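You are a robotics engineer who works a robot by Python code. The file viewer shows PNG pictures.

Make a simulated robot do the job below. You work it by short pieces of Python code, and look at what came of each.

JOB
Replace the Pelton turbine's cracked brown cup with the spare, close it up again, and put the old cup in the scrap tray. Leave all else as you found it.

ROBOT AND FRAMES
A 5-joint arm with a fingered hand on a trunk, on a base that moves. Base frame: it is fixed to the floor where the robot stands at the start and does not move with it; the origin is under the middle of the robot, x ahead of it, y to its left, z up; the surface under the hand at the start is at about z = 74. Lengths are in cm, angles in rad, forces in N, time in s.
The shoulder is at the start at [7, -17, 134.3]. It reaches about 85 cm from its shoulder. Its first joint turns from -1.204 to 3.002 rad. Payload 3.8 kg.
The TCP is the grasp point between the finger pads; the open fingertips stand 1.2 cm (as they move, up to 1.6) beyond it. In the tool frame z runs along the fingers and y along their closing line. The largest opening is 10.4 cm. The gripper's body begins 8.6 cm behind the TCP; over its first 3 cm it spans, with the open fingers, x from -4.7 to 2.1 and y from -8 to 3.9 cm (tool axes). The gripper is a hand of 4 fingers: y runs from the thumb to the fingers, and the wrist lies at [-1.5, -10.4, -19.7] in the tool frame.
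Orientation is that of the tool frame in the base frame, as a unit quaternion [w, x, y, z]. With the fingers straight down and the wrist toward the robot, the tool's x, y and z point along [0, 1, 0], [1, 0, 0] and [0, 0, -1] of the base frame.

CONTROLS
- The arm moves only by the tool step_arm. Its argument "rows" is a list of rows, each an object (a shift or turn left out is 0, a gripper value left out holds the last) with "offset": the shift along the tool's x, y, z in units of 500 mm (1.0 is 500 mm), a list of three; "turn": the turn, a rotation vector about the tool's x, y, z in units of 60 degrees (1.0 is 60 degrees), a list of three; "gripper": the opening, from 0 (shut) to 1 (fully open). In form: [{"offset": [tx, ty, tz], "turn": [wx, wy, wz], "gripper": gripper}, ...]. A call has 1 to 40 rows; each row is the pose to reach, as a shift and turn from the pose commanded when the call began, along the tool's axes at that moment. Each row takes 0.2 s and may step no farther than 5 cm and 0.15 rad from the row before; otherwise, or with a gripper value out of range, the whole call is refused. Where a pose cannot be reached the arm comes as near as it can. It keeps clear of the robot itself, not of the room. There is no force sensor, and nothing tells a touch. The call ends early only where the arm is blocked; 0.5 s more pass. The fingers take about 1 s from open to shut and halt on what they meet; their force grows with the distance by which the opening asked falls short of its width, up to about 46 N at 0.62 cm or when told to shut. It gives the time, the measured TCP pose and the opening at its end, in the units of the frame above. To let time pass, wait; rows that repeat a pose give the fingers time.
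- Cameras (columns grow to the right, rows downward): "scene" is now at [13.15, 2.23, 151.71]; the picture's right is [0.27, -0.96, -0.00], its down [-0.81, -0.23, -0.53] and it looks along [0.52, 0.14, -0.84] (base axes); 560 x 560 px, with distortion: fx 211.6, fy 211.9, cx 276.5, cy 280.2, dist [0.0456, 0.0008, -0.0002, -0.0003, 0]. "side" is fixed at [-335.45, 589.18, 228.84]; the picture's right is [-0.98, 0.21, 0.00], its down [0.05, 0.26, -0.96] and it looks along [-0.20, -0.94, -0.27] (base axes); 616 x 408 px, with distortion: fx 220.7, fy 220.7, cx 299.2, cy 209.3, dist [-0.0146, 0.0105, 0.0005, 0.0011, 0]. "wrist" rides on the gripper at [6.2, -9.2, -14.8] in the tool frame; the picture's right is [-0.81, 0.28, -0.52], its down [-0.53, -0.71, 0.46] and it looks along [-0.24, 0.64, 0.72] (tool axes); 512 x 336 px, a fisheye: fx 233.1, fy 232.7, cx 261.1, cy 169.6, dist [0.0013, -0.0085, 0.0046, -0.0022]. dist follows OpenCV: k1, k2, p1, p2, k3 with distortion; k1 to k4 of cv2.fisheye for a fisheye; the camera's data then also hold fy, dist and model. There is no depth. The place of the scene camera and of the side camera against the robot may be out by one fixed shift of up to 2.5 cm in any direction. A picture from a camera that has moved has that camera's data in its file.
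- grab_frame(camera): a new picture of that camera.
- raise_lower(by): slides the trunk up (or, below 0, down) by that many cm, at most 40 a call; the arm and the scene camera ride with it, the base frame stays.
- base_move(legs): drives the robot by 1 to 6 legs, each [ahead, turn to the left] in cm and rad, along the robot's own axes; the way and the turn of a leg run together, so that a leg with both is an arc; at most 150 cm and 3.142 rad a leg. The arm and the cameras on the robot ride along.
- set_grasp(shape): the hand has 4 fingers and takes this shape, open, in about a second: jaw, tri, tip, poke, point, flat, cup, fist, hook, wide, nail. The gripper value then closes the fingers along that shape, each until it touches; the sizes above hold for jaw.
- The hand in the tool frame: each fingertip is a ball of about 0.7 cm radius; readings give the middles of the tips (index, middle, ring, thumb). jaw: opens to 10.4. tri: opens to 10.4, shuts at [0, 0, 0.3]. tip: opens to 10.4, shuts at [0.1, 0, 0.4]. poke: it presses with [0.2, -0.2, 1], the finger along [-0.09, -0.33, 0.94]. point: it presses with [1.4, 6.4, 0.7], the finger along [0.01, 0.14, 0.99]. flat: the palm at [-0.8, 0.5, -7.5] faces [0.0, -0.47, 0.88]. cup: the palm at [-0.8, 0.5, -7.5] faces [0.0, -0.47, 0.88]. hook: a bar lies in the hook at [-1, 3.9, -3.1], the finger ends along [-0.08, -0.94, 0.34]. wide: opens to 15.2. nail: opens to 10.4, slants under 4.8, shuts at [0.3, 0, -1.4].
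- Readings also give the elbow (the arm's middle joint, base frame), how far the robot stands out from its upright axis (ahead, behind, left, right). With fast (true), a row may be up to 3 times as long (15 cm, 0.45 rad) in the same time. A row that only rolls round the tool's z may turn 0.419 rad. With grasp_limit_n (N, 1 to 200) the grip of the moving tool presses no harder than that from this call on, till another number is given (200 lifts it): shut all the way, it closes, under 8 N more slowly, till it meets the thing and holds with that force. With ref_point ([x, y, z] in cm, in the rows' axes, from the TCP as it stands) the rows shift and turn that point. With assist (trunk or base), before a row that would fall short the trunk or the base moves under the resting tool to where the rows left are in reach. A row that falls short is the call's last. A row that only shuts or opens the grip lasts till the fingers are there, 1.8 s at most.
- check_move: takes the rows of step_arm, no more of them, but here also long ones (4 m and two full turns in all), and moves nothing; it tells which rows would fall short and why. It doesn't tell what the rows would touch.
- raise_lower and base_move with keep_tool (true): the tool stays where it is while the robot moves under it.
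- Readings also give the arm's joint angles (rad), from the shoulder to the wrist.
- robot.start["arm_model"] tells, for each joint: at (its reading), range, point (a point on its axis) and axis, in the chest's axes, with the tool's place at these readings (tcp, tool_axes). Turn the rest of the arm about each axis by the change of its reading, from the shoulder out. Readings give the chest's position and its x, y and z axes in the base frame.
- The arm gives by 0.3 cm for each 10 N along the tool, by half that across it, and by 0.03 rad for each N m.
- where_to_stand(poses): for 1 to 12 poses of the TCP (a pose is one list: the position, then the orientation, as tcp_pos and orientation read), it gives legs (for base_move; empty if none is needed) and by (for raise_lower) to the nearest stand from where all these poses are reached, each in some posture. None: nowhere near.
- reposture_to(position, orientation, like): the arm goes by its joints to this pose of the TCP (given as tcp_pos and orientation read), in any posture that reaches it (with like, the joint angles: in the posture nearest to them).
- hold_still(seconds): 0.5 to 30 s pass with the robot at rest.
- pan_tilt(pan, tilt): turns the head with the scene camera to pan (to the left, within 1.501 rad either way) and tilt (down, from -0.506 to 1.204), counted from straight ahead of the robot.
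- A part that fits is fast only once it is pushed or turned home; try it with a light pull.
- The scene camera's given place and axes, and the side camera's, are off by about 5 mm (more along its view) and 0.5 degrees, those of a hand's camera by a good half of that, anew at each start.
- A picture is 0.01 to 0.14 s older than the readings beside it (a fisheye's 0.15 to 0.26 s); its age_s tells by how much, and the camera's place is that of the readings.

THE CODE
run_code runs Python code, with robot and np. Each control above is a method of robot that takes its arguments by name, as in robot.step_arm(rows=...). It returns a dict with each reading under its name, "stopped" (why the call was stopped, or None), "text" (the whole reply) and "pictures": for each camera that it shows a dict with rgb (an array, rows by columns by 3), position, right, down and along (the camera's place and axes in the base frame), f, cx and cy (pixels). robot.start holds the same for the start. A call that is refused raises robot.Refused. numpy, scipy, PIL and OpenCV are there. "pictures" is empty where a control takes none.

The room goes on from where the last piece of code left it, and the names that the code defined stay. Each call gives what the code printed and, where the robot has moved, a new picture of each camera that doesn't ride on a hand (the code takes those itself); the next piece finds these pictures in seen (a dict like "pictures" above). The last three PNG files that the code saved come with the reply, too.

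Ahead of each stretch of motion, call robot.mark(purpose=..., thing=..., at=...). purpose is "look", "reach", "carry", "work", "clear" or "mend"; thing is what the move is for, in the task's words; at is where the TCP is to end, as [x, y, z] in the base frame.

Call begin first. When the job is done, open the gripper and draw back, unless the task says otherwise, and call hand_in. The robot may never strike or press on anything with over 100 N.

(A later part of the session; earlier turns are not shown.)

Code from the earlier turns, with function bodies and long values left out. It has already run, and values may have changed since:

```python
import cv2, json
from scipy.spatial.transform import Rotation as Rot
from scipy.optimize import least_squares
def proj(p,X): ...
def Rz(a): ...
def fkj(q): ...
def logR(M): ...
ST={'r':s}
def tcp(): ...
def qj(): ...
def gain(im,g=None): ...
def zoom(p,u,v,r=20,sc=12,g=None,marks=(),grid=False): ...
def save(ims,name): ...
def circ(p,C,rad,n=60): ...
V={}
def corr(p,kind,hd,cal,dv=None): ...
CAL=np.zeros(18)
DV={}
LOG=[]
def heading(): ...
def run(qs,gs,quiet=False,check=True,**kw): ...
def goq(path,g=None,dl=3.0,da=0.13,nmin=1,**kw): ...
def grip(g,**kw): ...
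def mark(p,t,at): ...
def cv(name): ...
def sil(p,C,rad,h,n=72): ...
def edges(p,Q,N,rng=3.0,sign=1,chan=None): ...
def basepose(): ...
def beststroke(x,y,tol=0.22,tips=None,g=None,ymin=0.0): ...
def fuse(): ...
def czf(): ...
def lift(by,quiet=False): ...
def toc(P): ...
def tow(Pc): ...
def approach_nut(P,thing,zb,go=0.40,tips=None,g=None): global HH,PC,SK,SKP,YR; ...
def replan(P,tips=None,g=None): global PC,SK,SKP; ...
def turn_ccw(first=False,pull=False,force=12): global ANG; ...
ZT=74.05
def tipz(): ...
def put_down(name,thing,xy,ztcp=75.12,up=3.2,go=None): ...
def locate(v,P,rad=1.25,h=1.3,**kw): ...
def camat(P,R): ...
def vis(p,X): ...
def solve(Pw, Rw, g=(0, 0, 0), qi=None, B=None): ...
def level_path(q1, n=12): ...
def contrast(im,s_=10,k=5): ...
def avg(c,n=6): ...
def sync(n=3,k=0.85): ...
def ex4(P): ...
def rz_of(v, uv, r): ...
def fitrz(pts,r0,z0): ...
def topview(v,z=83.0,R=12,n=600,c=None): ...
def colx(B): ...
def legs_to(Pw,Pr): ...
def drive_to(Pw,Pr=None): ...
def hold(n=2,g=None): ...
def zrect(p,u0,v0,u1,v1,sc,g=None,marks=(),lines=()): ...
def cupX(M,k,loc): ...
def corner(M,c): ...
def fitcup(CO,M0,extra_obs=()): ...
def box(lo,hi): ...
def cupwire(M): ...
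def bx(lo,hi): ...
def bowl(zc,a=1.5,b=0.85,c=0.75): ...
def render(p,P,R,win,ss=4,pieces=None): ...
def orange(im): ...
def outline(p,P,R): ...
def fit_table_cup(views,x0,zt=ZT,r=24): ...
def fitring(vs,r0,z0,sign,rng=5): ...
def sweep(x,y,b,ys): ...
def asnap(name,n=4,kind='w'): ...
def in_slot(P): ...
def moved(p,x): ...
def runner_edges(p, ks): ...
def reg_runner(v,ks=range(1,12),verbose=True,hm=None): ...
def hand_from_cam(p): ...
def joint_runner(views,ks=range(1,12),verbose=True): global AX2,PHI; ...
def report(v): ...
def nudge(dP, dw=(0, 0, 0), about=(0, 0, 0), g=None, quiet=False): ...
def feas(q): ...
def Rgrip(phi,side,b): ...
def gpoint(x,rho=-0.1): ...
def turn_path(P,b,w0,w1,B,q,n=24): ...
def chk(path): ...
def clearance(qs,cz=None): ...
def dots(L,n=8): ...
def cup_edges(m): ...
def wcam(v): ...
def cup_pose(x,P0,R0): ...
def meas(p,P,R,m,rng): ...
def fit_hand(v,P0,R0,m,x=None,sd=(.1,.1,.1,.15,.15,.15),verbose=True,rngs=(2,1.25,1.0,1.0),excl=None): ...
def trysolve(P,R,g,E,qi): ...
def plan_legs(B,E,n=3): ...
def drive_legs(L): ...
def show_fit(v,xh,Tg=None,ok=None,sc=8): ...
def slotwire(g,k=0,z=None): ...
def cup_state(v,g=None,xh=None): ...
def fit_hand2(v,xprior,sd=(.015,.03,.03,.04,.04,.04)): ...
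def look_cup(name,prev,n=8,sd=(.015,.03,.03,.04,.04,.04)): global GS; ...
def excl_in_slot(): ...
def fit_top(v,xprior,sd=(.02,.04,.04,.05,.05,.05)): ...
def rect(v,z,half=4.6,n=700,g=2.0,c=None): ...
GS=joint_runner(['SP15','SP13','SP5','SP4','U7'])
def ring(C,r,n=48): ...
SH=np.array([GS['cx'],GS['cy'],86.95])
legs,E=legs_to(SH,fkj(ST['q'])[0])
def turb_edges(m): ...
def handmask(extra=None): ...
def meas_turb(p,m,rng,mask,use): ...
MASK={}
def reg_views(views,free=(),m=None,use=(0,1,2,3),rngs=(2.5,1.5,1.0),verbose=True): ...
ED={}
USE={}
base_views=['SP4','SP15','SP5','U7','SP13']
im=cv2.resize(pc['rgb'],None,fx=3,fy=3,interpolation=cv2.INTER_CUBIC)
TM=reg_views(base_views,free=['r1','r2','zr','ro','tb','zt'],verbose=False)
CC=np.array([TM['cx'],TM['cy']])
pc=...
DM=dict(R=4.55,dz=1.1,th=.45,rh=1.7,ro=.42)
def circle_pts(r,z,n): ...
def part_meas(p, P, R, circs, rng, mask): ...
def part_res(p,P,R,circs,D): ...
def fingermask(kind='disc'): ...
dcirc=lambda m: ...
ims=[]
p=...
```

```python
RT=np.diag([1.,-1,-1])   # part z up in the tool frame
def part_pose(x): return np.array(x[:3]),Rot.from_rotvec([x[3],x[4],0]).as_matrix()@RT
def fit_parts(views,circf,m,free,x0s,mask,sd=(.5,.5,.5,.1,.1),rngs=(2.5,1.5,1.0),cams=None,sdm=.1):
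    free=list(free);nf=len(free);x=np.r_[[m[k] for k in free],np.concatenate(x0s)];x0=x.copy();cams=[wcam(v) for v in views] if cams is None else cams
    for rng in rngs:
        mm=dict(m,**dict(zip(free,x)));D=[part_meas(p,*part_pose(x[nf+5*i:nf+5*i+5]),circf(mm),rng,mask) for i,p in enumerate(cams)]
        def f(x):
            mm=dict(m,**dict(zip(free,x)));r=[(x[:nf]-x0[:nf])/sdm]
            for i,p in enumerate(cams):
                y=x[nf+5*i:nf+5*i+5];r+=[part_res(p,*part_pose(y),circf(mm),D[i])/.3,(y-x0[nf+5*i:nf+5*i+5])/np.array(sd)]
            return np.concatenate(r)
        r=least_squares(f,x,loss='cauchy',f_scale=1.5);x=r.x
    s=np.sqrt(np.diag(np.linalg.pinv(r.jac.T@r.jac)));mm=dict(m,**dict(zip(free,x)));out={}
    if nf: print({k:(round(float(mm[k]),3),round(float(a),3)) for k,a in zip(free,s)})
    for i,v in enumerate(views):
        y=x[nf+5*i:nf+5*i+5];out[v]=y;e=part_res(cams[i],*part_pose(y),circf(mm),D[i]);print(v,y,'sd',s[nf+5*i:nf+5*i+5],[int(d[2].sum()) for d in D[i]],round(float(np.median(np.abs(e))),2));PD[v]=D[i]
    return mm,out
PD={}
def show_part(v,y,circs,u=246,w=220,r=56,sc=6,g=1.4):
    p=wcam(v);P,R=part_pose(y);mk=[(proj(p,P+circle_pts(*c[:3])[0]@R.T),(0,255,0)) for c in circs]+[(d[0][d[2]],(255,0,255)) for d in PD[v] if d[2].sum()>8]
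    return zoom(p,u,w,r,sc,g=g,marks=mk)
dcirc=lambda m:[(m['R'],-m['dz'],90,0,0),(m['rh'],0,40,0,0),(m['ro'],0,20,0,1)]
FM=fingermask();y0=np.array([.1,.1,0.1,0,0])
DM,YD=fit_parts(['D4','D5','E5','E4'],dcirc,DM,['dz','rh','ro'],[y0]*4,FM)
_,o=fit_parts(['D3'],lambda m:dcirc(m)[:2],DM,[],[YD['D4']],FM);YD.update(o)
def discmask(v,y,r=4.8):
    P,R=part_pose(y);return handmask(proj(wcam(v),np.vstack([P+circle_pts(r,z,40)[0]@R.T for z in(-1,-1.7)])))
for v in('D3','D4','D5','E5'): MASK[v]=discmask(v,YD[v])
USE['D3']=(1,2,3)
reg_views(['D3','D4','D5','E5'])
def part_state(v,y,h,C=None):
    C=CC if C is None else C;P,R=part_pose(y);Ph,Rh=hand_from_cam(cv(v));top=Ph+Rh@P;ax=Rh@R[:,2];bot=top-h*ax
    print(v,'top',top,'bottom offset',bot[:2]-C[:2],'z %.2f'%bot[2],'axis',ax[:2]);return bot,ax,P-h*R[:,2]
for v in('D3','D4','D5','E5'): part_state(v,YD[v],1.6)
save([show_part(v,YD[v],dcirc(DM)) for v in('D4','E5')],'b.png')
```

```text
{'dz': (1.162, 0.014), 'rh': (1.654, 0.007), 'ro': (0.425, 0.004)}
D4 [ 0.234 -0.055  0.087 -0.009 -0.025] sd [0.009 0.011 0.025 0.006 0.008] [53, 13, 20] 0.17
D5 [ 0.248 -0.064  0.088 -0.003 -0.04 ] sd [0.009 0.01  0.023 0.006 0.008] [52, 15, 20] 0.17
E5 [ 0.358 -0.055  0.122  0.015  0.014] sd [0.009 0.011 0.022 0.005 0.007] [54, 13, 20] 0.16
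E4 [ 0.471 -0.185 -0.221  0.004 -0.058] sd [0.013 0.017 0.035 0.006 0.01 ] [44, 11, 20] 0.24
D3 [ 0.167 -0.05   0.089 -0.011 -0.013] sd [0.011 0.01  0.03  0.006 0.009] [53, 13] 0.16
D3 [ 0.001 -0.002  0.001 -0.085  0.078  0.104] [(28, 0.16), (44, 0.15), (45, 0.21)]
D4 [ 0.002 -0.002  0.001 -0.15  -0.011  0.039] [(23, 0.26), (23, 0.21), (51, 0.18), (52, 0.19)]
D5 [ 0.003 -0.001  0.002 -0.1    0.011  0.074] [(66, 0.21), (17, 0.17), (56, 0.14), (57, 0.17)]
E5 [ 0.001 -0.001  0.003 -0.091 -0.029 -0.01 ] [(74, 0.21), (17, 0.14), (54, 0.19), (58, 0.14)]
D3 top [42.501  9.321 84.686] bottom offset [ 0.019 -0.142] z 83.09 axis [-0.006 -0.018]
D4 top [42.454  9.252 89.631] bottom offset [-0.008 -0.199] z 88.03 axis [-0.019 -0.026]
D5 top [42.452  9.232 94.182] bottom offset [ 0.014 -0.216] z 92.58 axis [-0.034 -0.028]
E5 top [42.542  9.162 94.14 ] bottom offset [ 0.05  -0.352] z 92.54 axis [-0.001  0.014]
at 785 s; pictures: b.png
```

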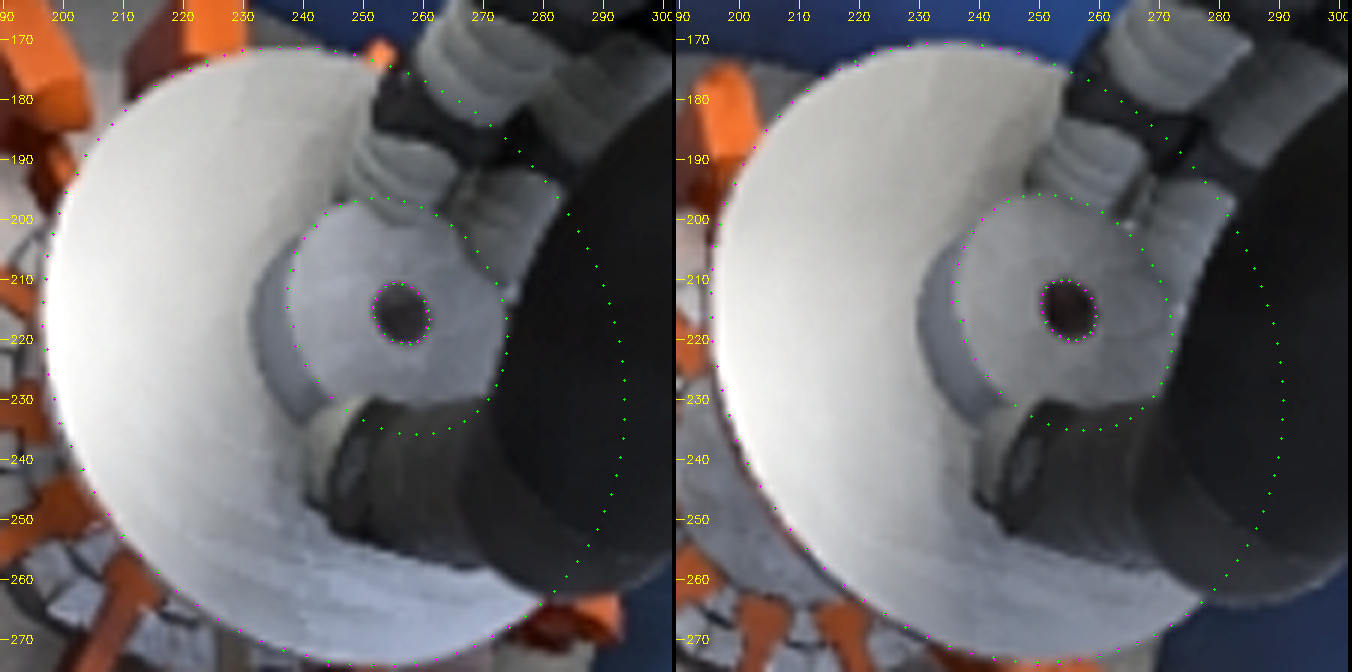

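```python
for v in('D1','D2'):
    USE[v]=(1,2,3);MASK[v]=handmask(proj(cv(v),ring(np.r_[CC,83.4],4.9)))
reg_views(['D1','D2']);print([hand_from_cam(cv(v))[0] for v in('D1','D2')])
x=np.array([4.6,84.57,1.16,1.68,0,0]);vs=['D1','D2','D3']
def wm(x): return dict(R=x[0],dz=x[2],rh=x[3],ro=.43)
for rng in(2.5,1.5,1):
    D=[part_meas(cv(v),np.r_[CC+x[4:],x[1]],np.eye(3),dcirc(wm(x))[:2],rng,FM if v=='D3' else handmask()) for v in vs]
    r=least_squares(lambda x:np.concatenate([part_res(cv(v),np.r_[CC+x[4:],x[1]],np.eye(3),dcirc(wm(x))[:2],d)/.3 for v,d in zip(vs,D)]+[x[4:]/.03]),x,loss='cauchy',f_scale=1.5);x=r.x
print(x,np.sqrt(np.diag(np.linalg.inv(r.jac.T@r.jac))),[[int(k[2].sum()) for k in d] for d in D],np.median(np.abs(r.fun))*.3)
DM['R']=x[0]
DM,YD=fit_parts(['D4','D5','E5'],dcirc,DM,['dz','rh','ro'],[YD[v] for v in('D4','D5','E5')],FM)
_,o=fit_parts(['D3'],lambda m:dcirc(m)[:2],DM,[],[YD['D4']],FM);YD.update(o)
for v in('D3','D4','D5','E5'): part_state(v,YD[v],1.6)
save([zoom(cv(v),240,220,60,4,g=1.2,marks=[(proj(cv(v),ring(np.r_[CC+x[4:],x[1]-x[2]],x[0])),(0,255,0)),(proj(cv(v),ring(np.r_[CC+x[4:],x[1]],x[3])),(0,255,0))]) for v in vs],'b.png')
```

```text
D1 [-0.001 -0.005  0.001 -0.153  0.072  0.002] [(23, 0.2), (56, 0.13), (57, 0.15)]
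D2 [ 0.003 -0.002  0.    -0.046  0.086  0.038] [(29, 0.16), (45, 0.11), (44, 0.19)]
[array([42.607,  9.46 , 93.273]), array([42.653,  9.49 , 84.752])]
[ 4.594 84.516  1.172  1.693  0.022 -0.041] [0.011 0.047 0.02  0.007 0.004 0.026] [[67, 31], [50, 0], [53, 14]] 0.1771654870735472
{'dz': (1.167, 0.015), 'rh': (1.679, 0.008), 'ro': (0.43, 0.004)}
D4 [ 0.174  0.031  0.231 -0.006 -0.022] sd [0.009 0.011 0.025 0.006 0.008] [53, 13, 20] 0.17
D5 [ 0.187  0.022  0.234 -0.001 -0.038] sd [0.009 0.01  0.023 0.006 0.008] [52, 15, 20] 0.17
E5 [0.298 0.031 0.268 0.016 0.015] sd [0.009 0.011 0.023 0.005 0.007] [54, 13, 20] 0.16
D3 [ 0.103  0.037  0.239 -0.009 -0.009] sd [0.01  0.01  0.029 0.006 0.009] [53, 13] 0.15
D3 top [42.509  9.429 84.537] bottom offset [ 0.023 -0.04 ] z 82.94 axis [-0.004 -0.014]
D4 top [42.459  9.357 89.488] bottom offset [-0.004 -0.099] z 87.89 axis [-0.019 -0.022]
D5 top [42.458  9.338 94.037] bottom offset [ 0.019 -0.114] z 92.44 axis [-0.034 -0.025]
E5 top [42.515  9.264 93.995] bottom offset [ 0.023 -0.253] z 92.40 axis [-0.     0.016]
at 785 s; pictures: b.png
```

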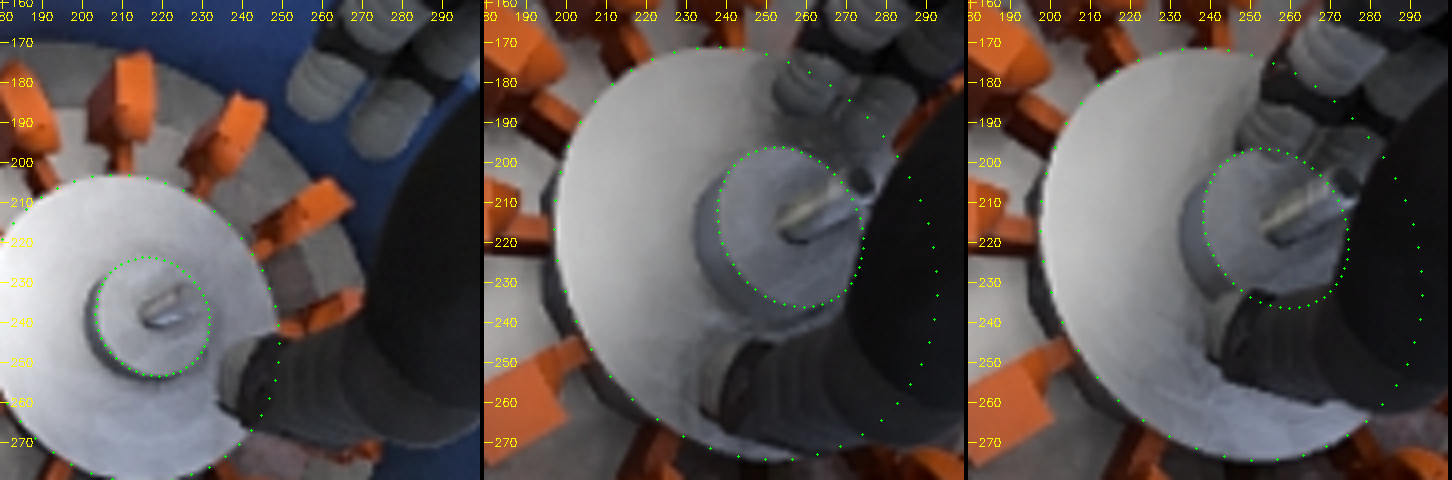

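```python
bot,ax,ab=part_state('E5',YD['E5'],1.6)
dq=np.mean([l[1]-l[0] for l in LOG[-6:]],0);pa,ra,_=fkj(ST['q']);pb,rb,_=fkj(ST['q']+dq);print(dq,Rz(heading())@(pb-pa),logR(Rz(heading())@rb@ra.T@Rz(-heading())))
q1,dz=nudge([-0.02,0.19],(0.008,0,0),about=ab)
goq(q1,nmin=2)
lift(87.35-(bot[2]+dz))
def look_disc(v,prev):
    asnap(v,8);_,o=fit_parts([v],dcirc,DM,[],[YD[prev]],FM,rngs=(1.5,1.25,1));YD.update(o);MASK[v]=discmask(v,YD[v]);USE[v]=(1,2,3);reg_views([v]);s=part_state(v,YD[v],1.6)
    save([show_part(v,YD[v],dcirc(DM)),zoom(wcam(v),246,220,112,3,g=1.3)],'b.png');return s
bot,ax,ab=look_disc('E6','E5')
```

```text
E5 top [42.515  9.264 93.995] bottom offset [ 0.023 -0.253] z 92.40 axis [-0.     0.016]
[ 0.002 -0.004 -0.004  0.008 -0.004] [0.087 0.017 0.046] [0.004 0.002 0.002]
nudge dz 0.2
 t 785.8 tcp [42.77  9.47 94.41] w 2.31 dq [-0.    -0.011 -0.006  0.012 -0.008] drot [0.006 0.008 0.001] chest [  1.017  -8.952 131.158] [0.78, -8.82, 131.28]
lift t 787.0 tcp [42.56  9.6  89.18] w 2.31 dq [ 0.002 -0.007 -0.005  0.01  -0.004] drot [0.005 0.006 0.001] chest [  0.805  -8.818 125.928] [0.65, -8.77, 125.84]
E6 [0.293 0.03  0.275 0.014 0.015] sd [0.008 0.011 0.024 0.005 0.007] [54, 14, 20] 0.17
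E6 [ 0.003 -0.002  0.    -0.026 -0.011  0.097] [(18, 0.23), (52, 0.17), (53, 0.15)]
E6 top [42.534  9.454 88.999] bottom offset [ 0.039 -0.046] z 87.40 axis [0.001 0.005]
at 787 s; pictures: scene, side, b.png
```

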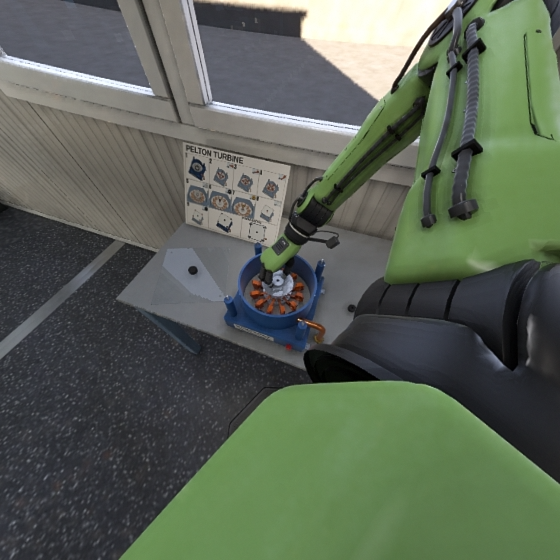

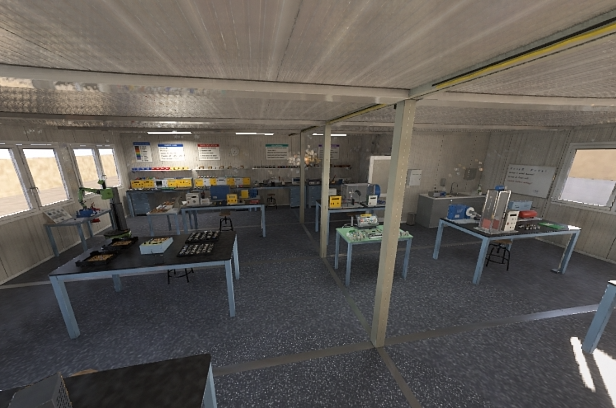

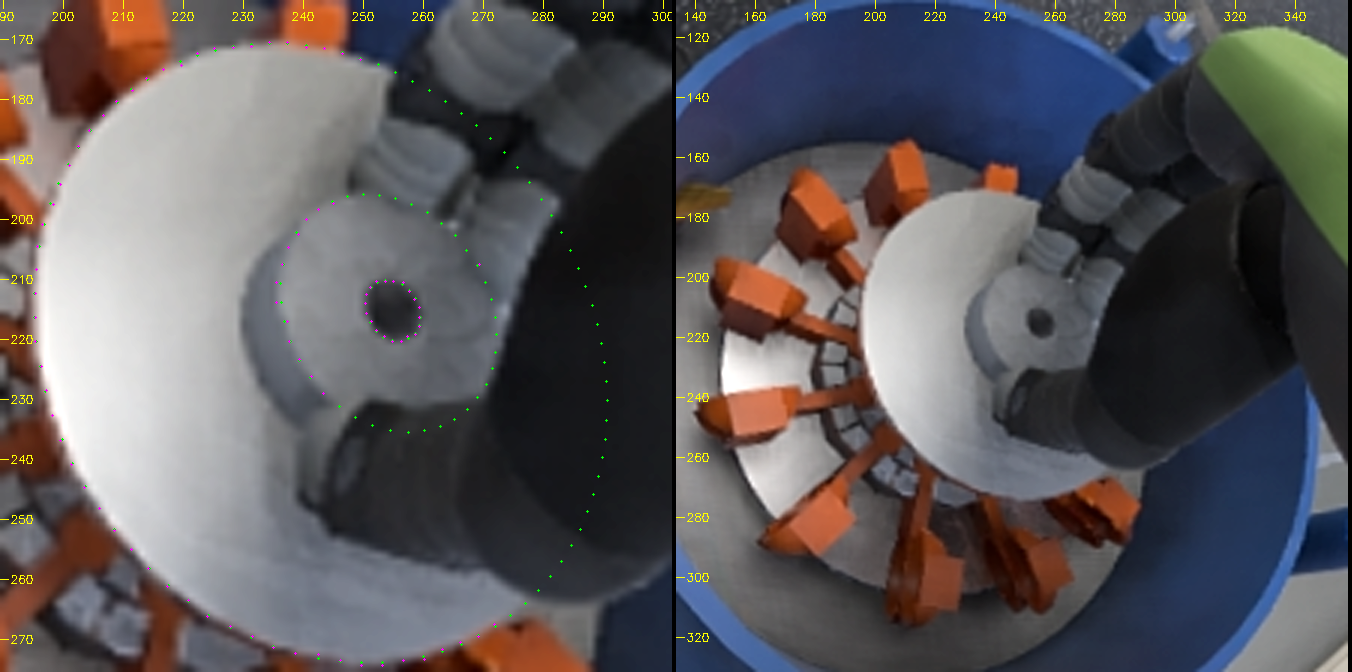

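```python
mark('work','clamp disc',[CC[0],CC[1],84.7])
lift(-0.9)
bot,ax,ab=look_disc('E7','E6')
```

```text
lift t 787.8 tcp [42.61  9.72 88.22] w 2.35 dq [ 0.002 -0.009 -0.005  0.01  -0.006] drot [0.004 0.008 0.001] chest [  0.855  -8.698 124.968] [0.8, -8.58, 125.06]
E7 [ 0.307 -0.013  0.206  0.005 -0.024] sd [0.009 0.01  0.025 0.005 0.007] [53, 15, 20] 0.17
E7 [ 0.002 -0.002  0.001 -0.085 -0.058  0.218] [(17, 0.24), (50, 0.16), (50, 0.12)]
E7 top [42.511  9.38  88.331] bottom offset [ 0.044 -0.065] z 86.73 axis [-0.016 -0.029]
at 788 s; pictures: scene, side, b.png
```

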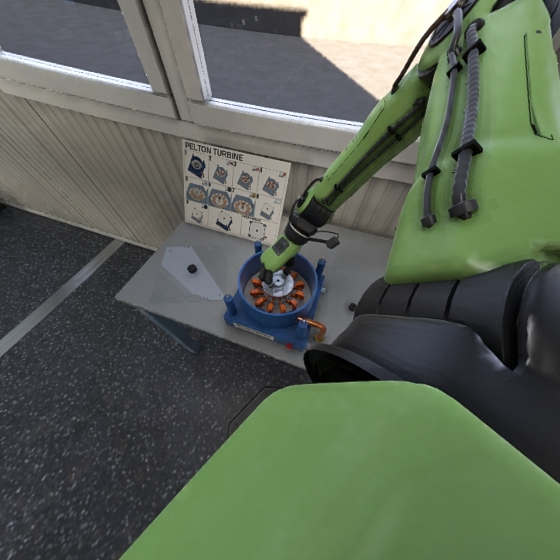

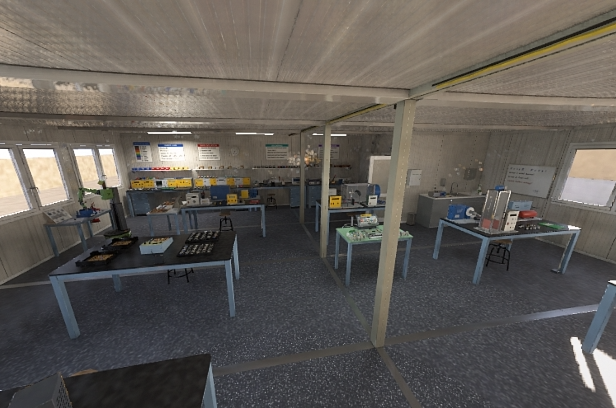

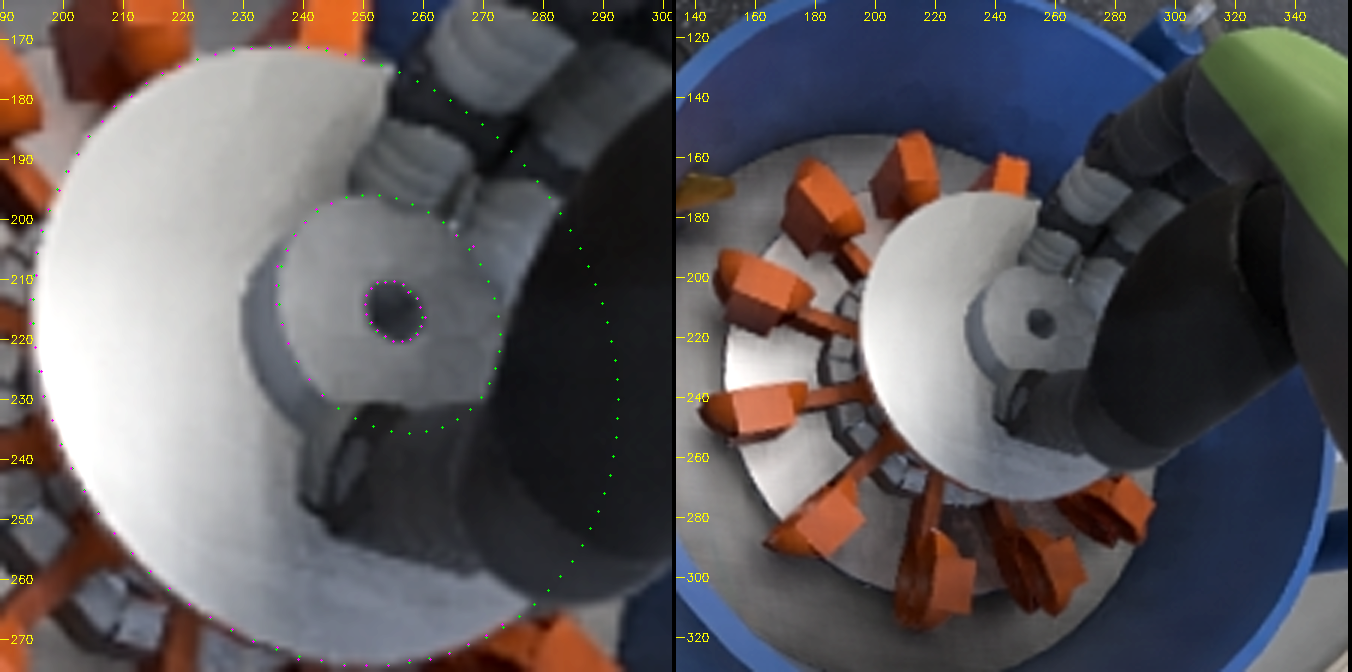

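```python
lift(-0.4)
bot,ax,ab=look_disc('E8','E7')
for v in('E6','E7','E8'): print(hand_from_cam(cv(v))[0])
```

```text
lift t 788.5 tcp [42.66  9.59 87.72] w 2.34 dq [ 0.002 -0.009 -0.005  0.01  -0.006] drot [0.004 0.008 0.001] chest [  0.904  -8.827 124.468] [0.87, -8.7, 124.62]
E8 [ 0.292  0.01   0.21   0.011 -0.017] sd [0.009 0.011 0.025 0.006 0.007] [54, 14, 20] 0.18
E8 [-0.001 -0.002  0.01   0.031 -0.134  0.168] [(20, 0.21), (47, 0.19), (51, 0.19)]
E8 top [42.521  9.403 87.863] bottom offset [ 0.052 -0.058] z 86.26 axis [-0.015 -0.019]
[42.749  9.652 89.276]
[42.703  9.617 88.54 ]
[42.718  9.617 88.075]
at 788 s; pictures: scene, side, b.png
```

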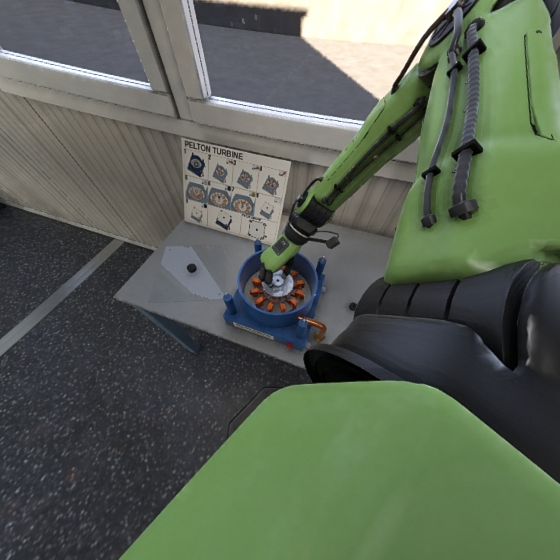

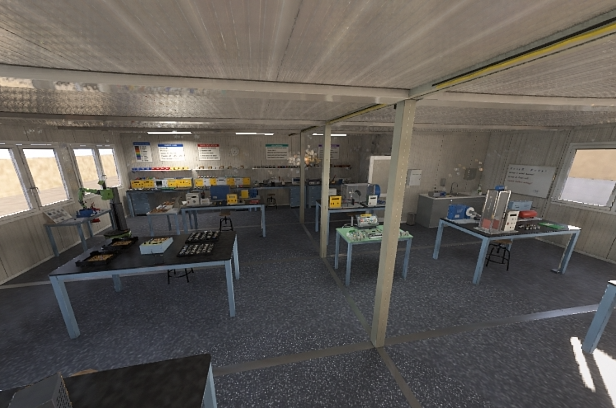

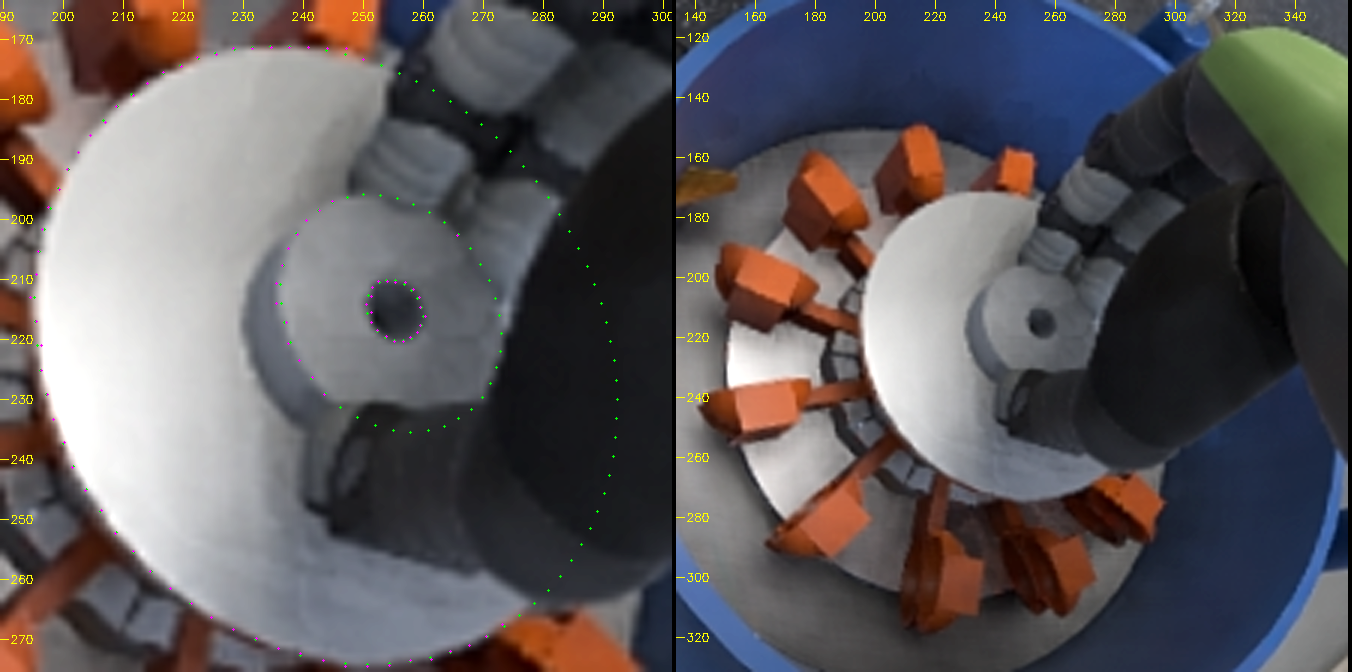

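```python
lift(-3.45)
asnap('E9',8);_,o=fit_parts(['E9'],lambda m:dcirc(m)[:2],DM,[],[YD['E8']],FM);YD.update(o);MASK['E9']=discmask('E9',YD['E9']);USE['E9']=(1,2,3);reg_views(['E9']);part_state('E9',YD['E9'],1.56);part_state('D3',YD['D3'],1.56)
save([zoom(wcam(v),246,220,60,5,g=1.2) for v in('E9','D3')],'b.png')
```

```text
lift t 789.5 tcp [42.56  9.7  84.6 ] w 2.1 dq [ 0.005 -0.009 -0.005  0.01  -0.004] drot [ 0.007  0.007 -0.001] chest [  0.804  -8.716 121.348] [0.74, -8.72, 121.21]
E9 [0.346 0.039 0.181 0.011 0.002] sd [0.011 0.01  0.03  0.005 0.009] [54, 14] 0.15
E9 [-0.    -0.002  0.    -0.033 -0.082 -0.027] [(18, 0.2), (44, 0.17), (45, 0.16)]
E9 top [42.471  9.43  84.488] bottom offset [-0.016 -0.051] z 82.93 axis [-0.004 -0.007]
D3 top [42.509  9.429 84.537] bottom offset [ 0.023 -0.041] z 82.98 axis [-0.004 -0.014]
at 790 s; pictures: scene, side, b.png
```

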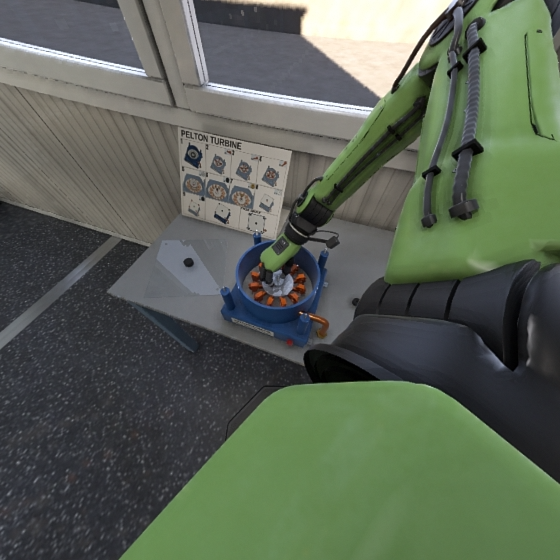

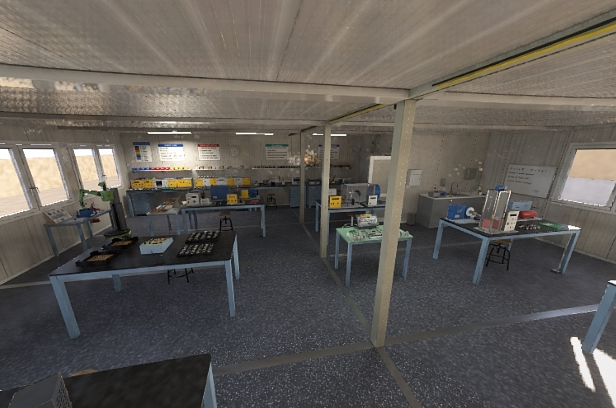

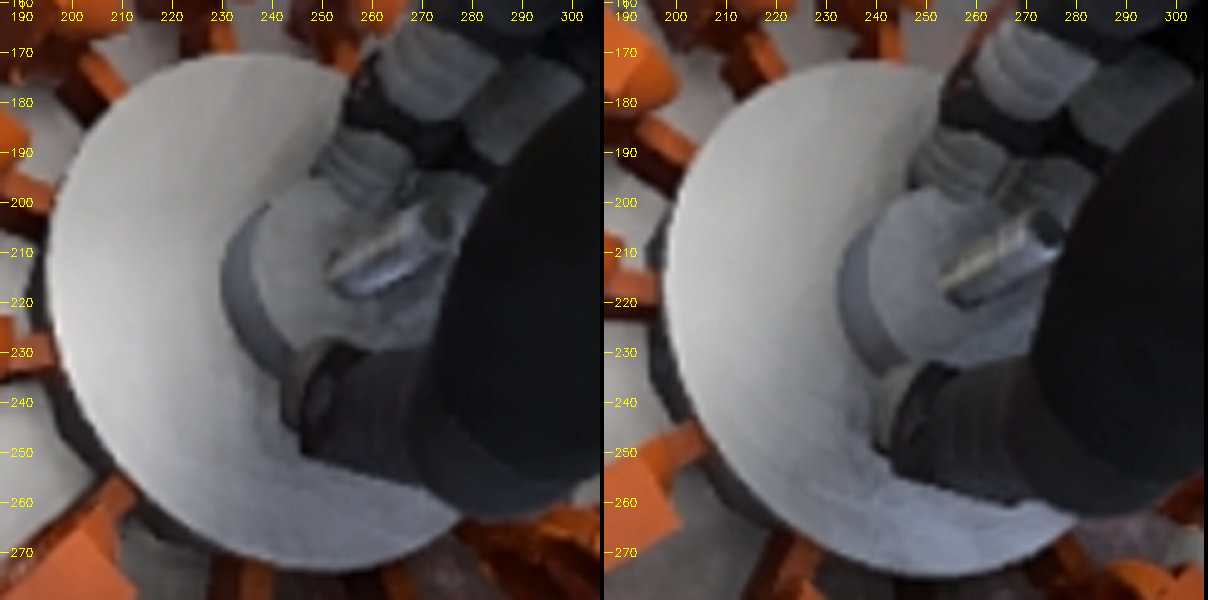

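```python
mark('clear','clamp disc',[CC[0],CC[1],94.0])
grip(0.40)
lift(94.0-tipz())
asnap('E10',6)
COL=np.array([39.6,-18.4,ZT+.85])
mark('reach','collar',[COL[0],COL[1],75.15])
legs,E=legs_to(COL,fkj(ST['q'])[0]+[0.05,0,0]);print(legs,E,colx(E))
drive_legs(legs)
lift(79.0-tipz())
p=asnap('F1',8);pc=cv('F1');uv=proj(pc,COL)[0];print(uv,fuse())
save([zoom(pc,uv[0],uv[1],24,14,g=2.2,marks=[(proj(pc,ring(COL,1.07)),(0,255,0)),(proj(pc,ring(COL-[0,0,.85],1.07)),(255,0,0))]),gain(p['rgb'],1.5)],'a.png')
pc=cv('E10');uv=proj(pc,np.r_[CC,84])[0];save([zoom(pc,uv[0],uv[1],75,5,g=1.2)],'b.png')
```

```text
t 791.0 tcp [42.57  9.72 84.56] w 4.48 dq [ 0.004  0.002 -0.001  0.005  0.001] drot [ 0.001 -0.    -0.001] chest [  0.814  -8.695 121.308] [0.69, -8.61, 121.28]
lift t 792.6 tcp [42.55  9.58 93.82] w 4.22 dq [-0.    -0.007 -0.005  0.009 -0.006] drot [0.003 0.005 0.001] chest [  0.794  -8.835 130.568] [0.84, -8.64, 130.76]
[[-10.494580006566517, -0.4565695191993388]] [ -6.038 -16.549   0.624] -0.7833458957383987
drive t 794.7 tcp [ 39.54 -18.74  93.85] w 4.2 dq [-0.    -0.007 -0.005  0.01  -0.006] drot [0.007 0.002 0.001] chest [ -6.052 -16.717 130.598] [-6.13, -16.72, 130.77]
lift t 797.0 tcp [ 39.53 -18.51  79.07] w 4.2 dq [ 0.002 -0.007 -0.005  0.01  -0.004] drot [0.005 0.002 0.001] chest [ -6.062 -16.484 115.818] [-6.18, -16.67, 115.71]
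[237.928 228.518] [ -6.11 -16.67   0.62]
at 797 s; pictures: scene, side, a.png, b.png
```

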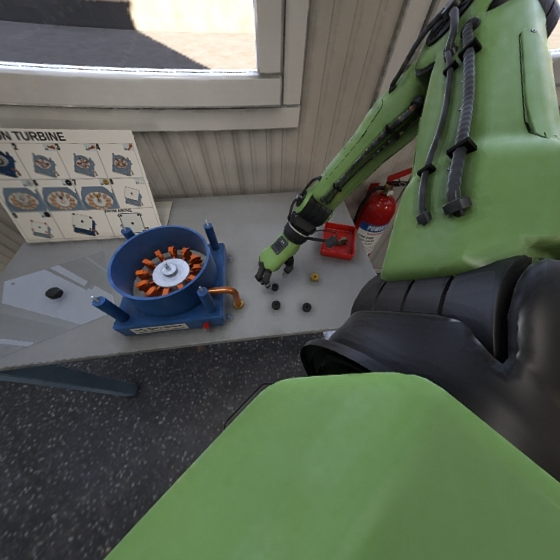

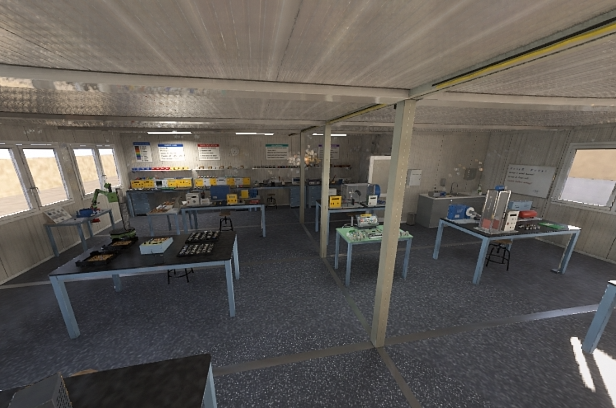

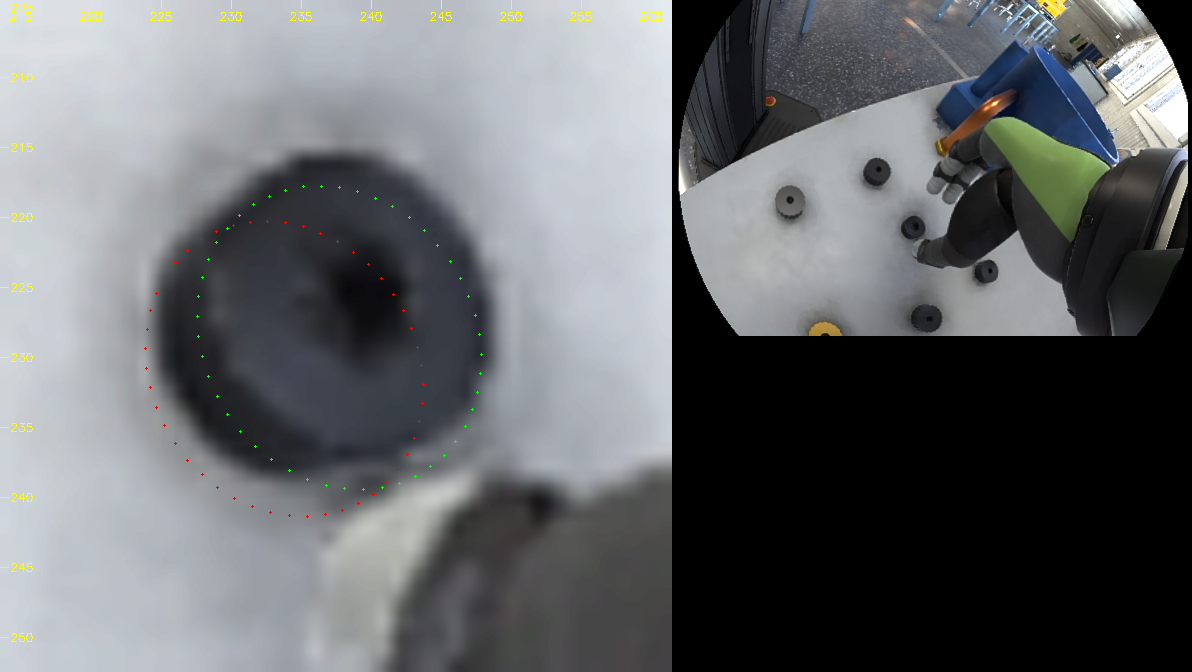

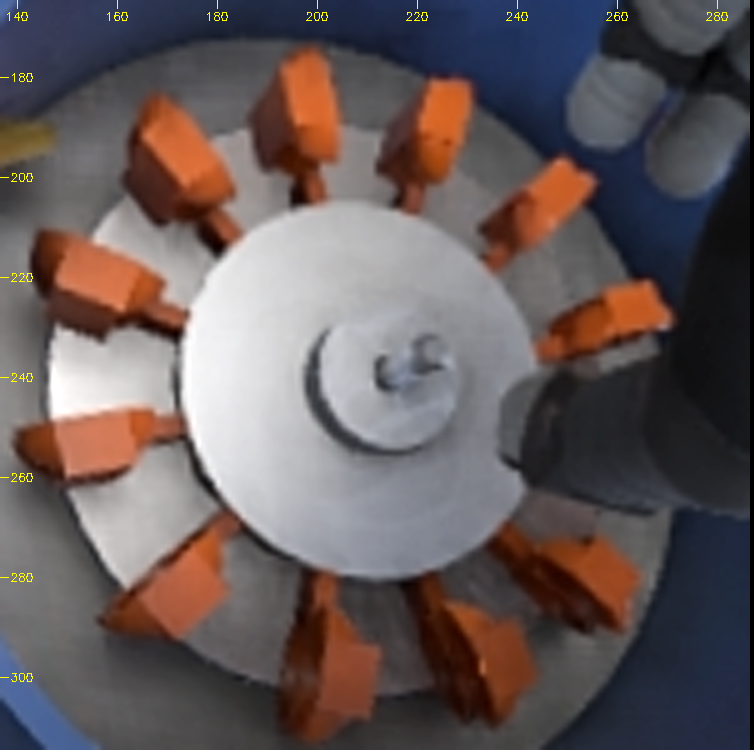

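```python
def fit_cyl(v,P,rad,h,mask=None,zb=ZT,sign=1,fix_h=False,chan=None):
    p=cv(v);x=np.array([P[0],P[1],rad,h]);mask=handmask2 if mask is None else mask
    for rng in(4,2,1.25):
        Q,N=sil(p,[x[0],x[1],zb+x[3]],x[2],x[3]);off,st=edges(p,Q,N,rng,sign,chan);ok=(st>10)&(mask[np.clip(Q[:,1].astype(int),0,335),np.clip(Q[:,0].astype(int),0,511)]==0);Tg=(Q+off[:,None]*N)[ok];Nn=N[ok]
        def f(y):
            A=np.vstack([circ(p,[y[0],y[1],zb+y[3]],y[2],180),circ(p,[y[0],y[1],zb],y[2],180)])
            return np.r_[((A@Nn.T).max(0)-(Tg*Nn).sum(1))/.3,(y[3]-h)/(.002 if fix_h else .3)]
        x=least_squares(f,x,loss='cauchy',f_scale=1.5).x
    print(v,'cyl',x,ok.sum());return x
handmask2=np.zeros((336,512),np.uint8);cv2.fillPoly(handmask2,[np.int32([(249,236),(236,238),(232,250),(240,275),(300,275),(275,230)])],1)
xc=fit_cyl('F1',COL,1.07,.85)
Ph,Rh=hand_from_cam(cv('F1'));print(Ph,tcp(),'disc centre in pt-tool',YD['E6'][:2],YD['D4'][:2])
print(Rh.T@(np.r_[xc[:2],Ph[2]]-Ph))
save([zoom(wcam(v),254,215,30,7,g=2.2) for v in('O3','O4','CO_d1')],'b.png')
for v in('O2','O3','O4','O5','CO_d1','CO_d2','CO_d3'): print(v,hand_from_cam(cv(v))[0])
```

```text
F1 cyl [ 39.481 -18.218   1.061   0.992] 65
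[ 39.578 -18.616  79.067] [ 39.53 -18.51  79.07] disc centre in pt-tool [0.293 0.03 ] [0.174 0.031]
[-0.065  0.405  0.006]
O2 [42.558  9.495 85.814]
O3 [42.584  9.482 85.831]
O4 [42.647  9.52  88.682]
O5 [42.607  9.499 93.793]
CO_d1 [ 39.574 -18.31   75.379]
CO_d2 [ 39.537 -18.323  75.35 ]
CO_d3 [ 39.581 -18.429  93.71 ]
at 797 s; pictures: b.png
```

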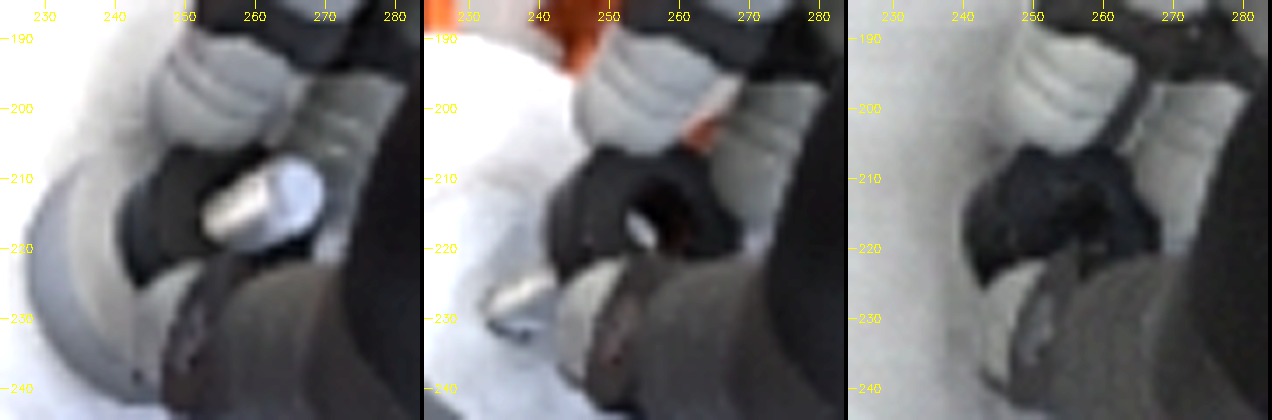

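```python
GC=np.array([0.1,0.03,0.])
def centre_on(v,xy,tol=0.12):
    Ph,Rh=hand_from_cam(cv(v));d=np.array(xy[:2])-(Ph+Rh@GC)[:2];print('off',d)
    if np.linalg.norm(d)>tol:
        q1,dz=nudge(d);goq(q1,nmin=2)
centre_on('F1',xc)
lift(75.22-0.5*(tipz()+tcp()[2]))
asnap('F2',4)
run([ST['q']]*4,[0]*4,check=False,grasp_limit_n=9)
asnap('F3',8);print(ST['r']['fingertips'])
save([zoom(wcam(v),254,215,30,7,g=2.2) for v in('F2','F3','CO_d1')],'b.png')
```

```text
off [0.006 0.41 ]
nudge dz 0.45
 t 798.3 tcp [ 39.41 -18.25  79.4 ] w 4.2 dq [ 0.    -0.008 -0.005  0.009 -0.006] drot [0.007 0.002 0.003] chest [ -6.188 -16.632 115.699] [-6.15, -16.68, 115.71]
lift t 799.5 tcp [ 39.52 -18.11  75.19] w 4.21 dq [ 0.    -0.005 -0.003  0.005 -0.004] drot [0.005 0.002 0.003] chest [ -6.078 -16.491 111.489] [-6.1, -16.5, 111.59]
 t 801.8 tcp [ 39.56 -18.15  75.16] w 1.36 dq [ 0.    -0.005 -0.005  0.005 -0.004] drot [0.006 0.    0.001] chest [ -6.038 -16.53  111.459] [-6.11, -16.51, 111.58]
[[0.88, 1.27, 0.39], [-0.88, 0.96, 0.35], [-2.51, -0.77, -6.12], [0.03, -1.72, 0.3]]
at 802 s; pictures: scene, side, b.png
```

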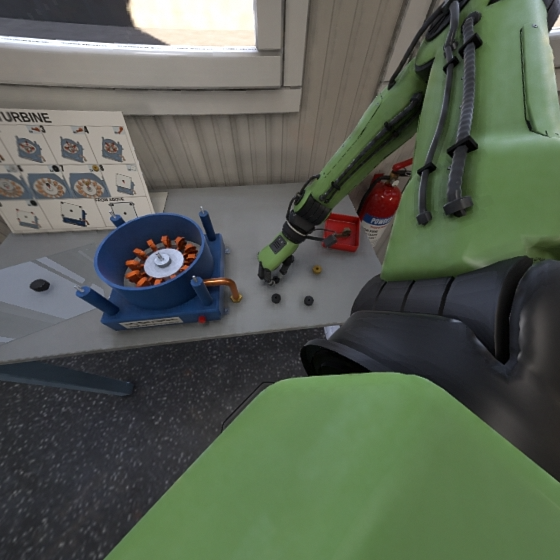

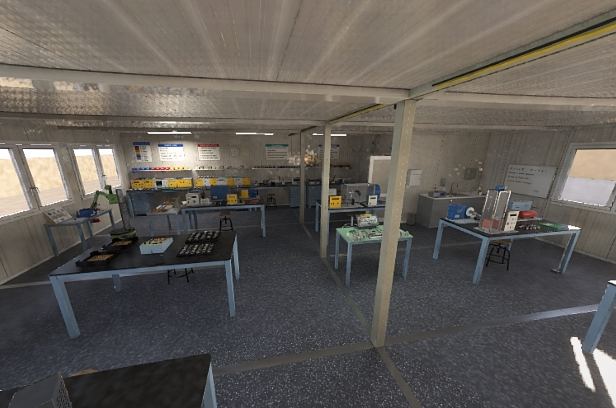

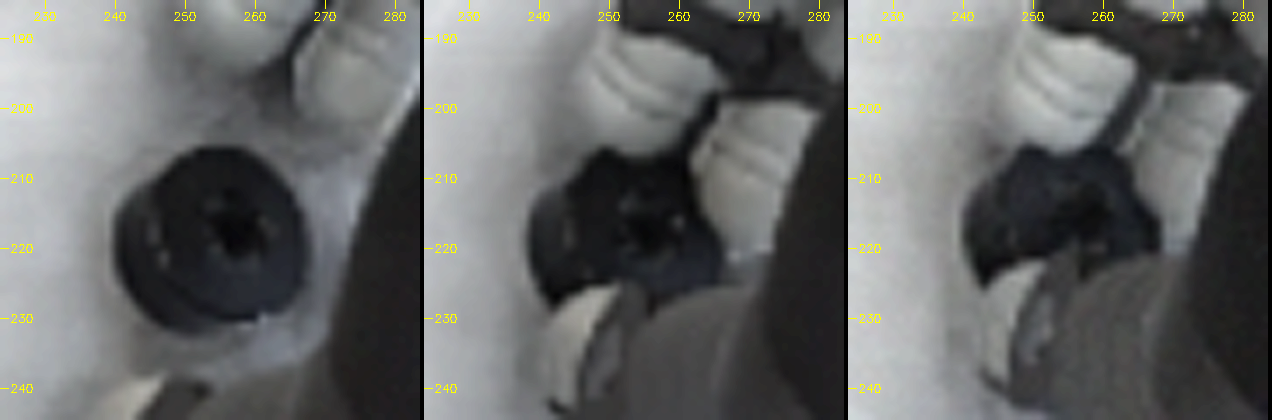

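```python
mark('carry','collar',[CC[0],CC[1],85.7])
lift(18.4)
asnap('F4',8);print(ST['r']['fingertips'])
save([zoom(wcam(v),254,215,24,12,g=2.4) for v in('F3','F4')],'b.png')
```

```text
lift t 804.2 tcp [ 39.48 -18.27  93.53] w 1.32 dq [-0.001 -0.008 -0.005  0.007 -0.009] drot [0.007 0.002 0.003] chest [ -6.118 -16.65  129.829] [-6.0, -16.6, 129.89]
[[0.95, 1.2, 0.4], [-0.88, 0.96, 0.35], [-2.48, -0.46, -6.64], [-0.07, -1.67, 0.37]]
at 804 s; pictures: scene, side, b.png
```

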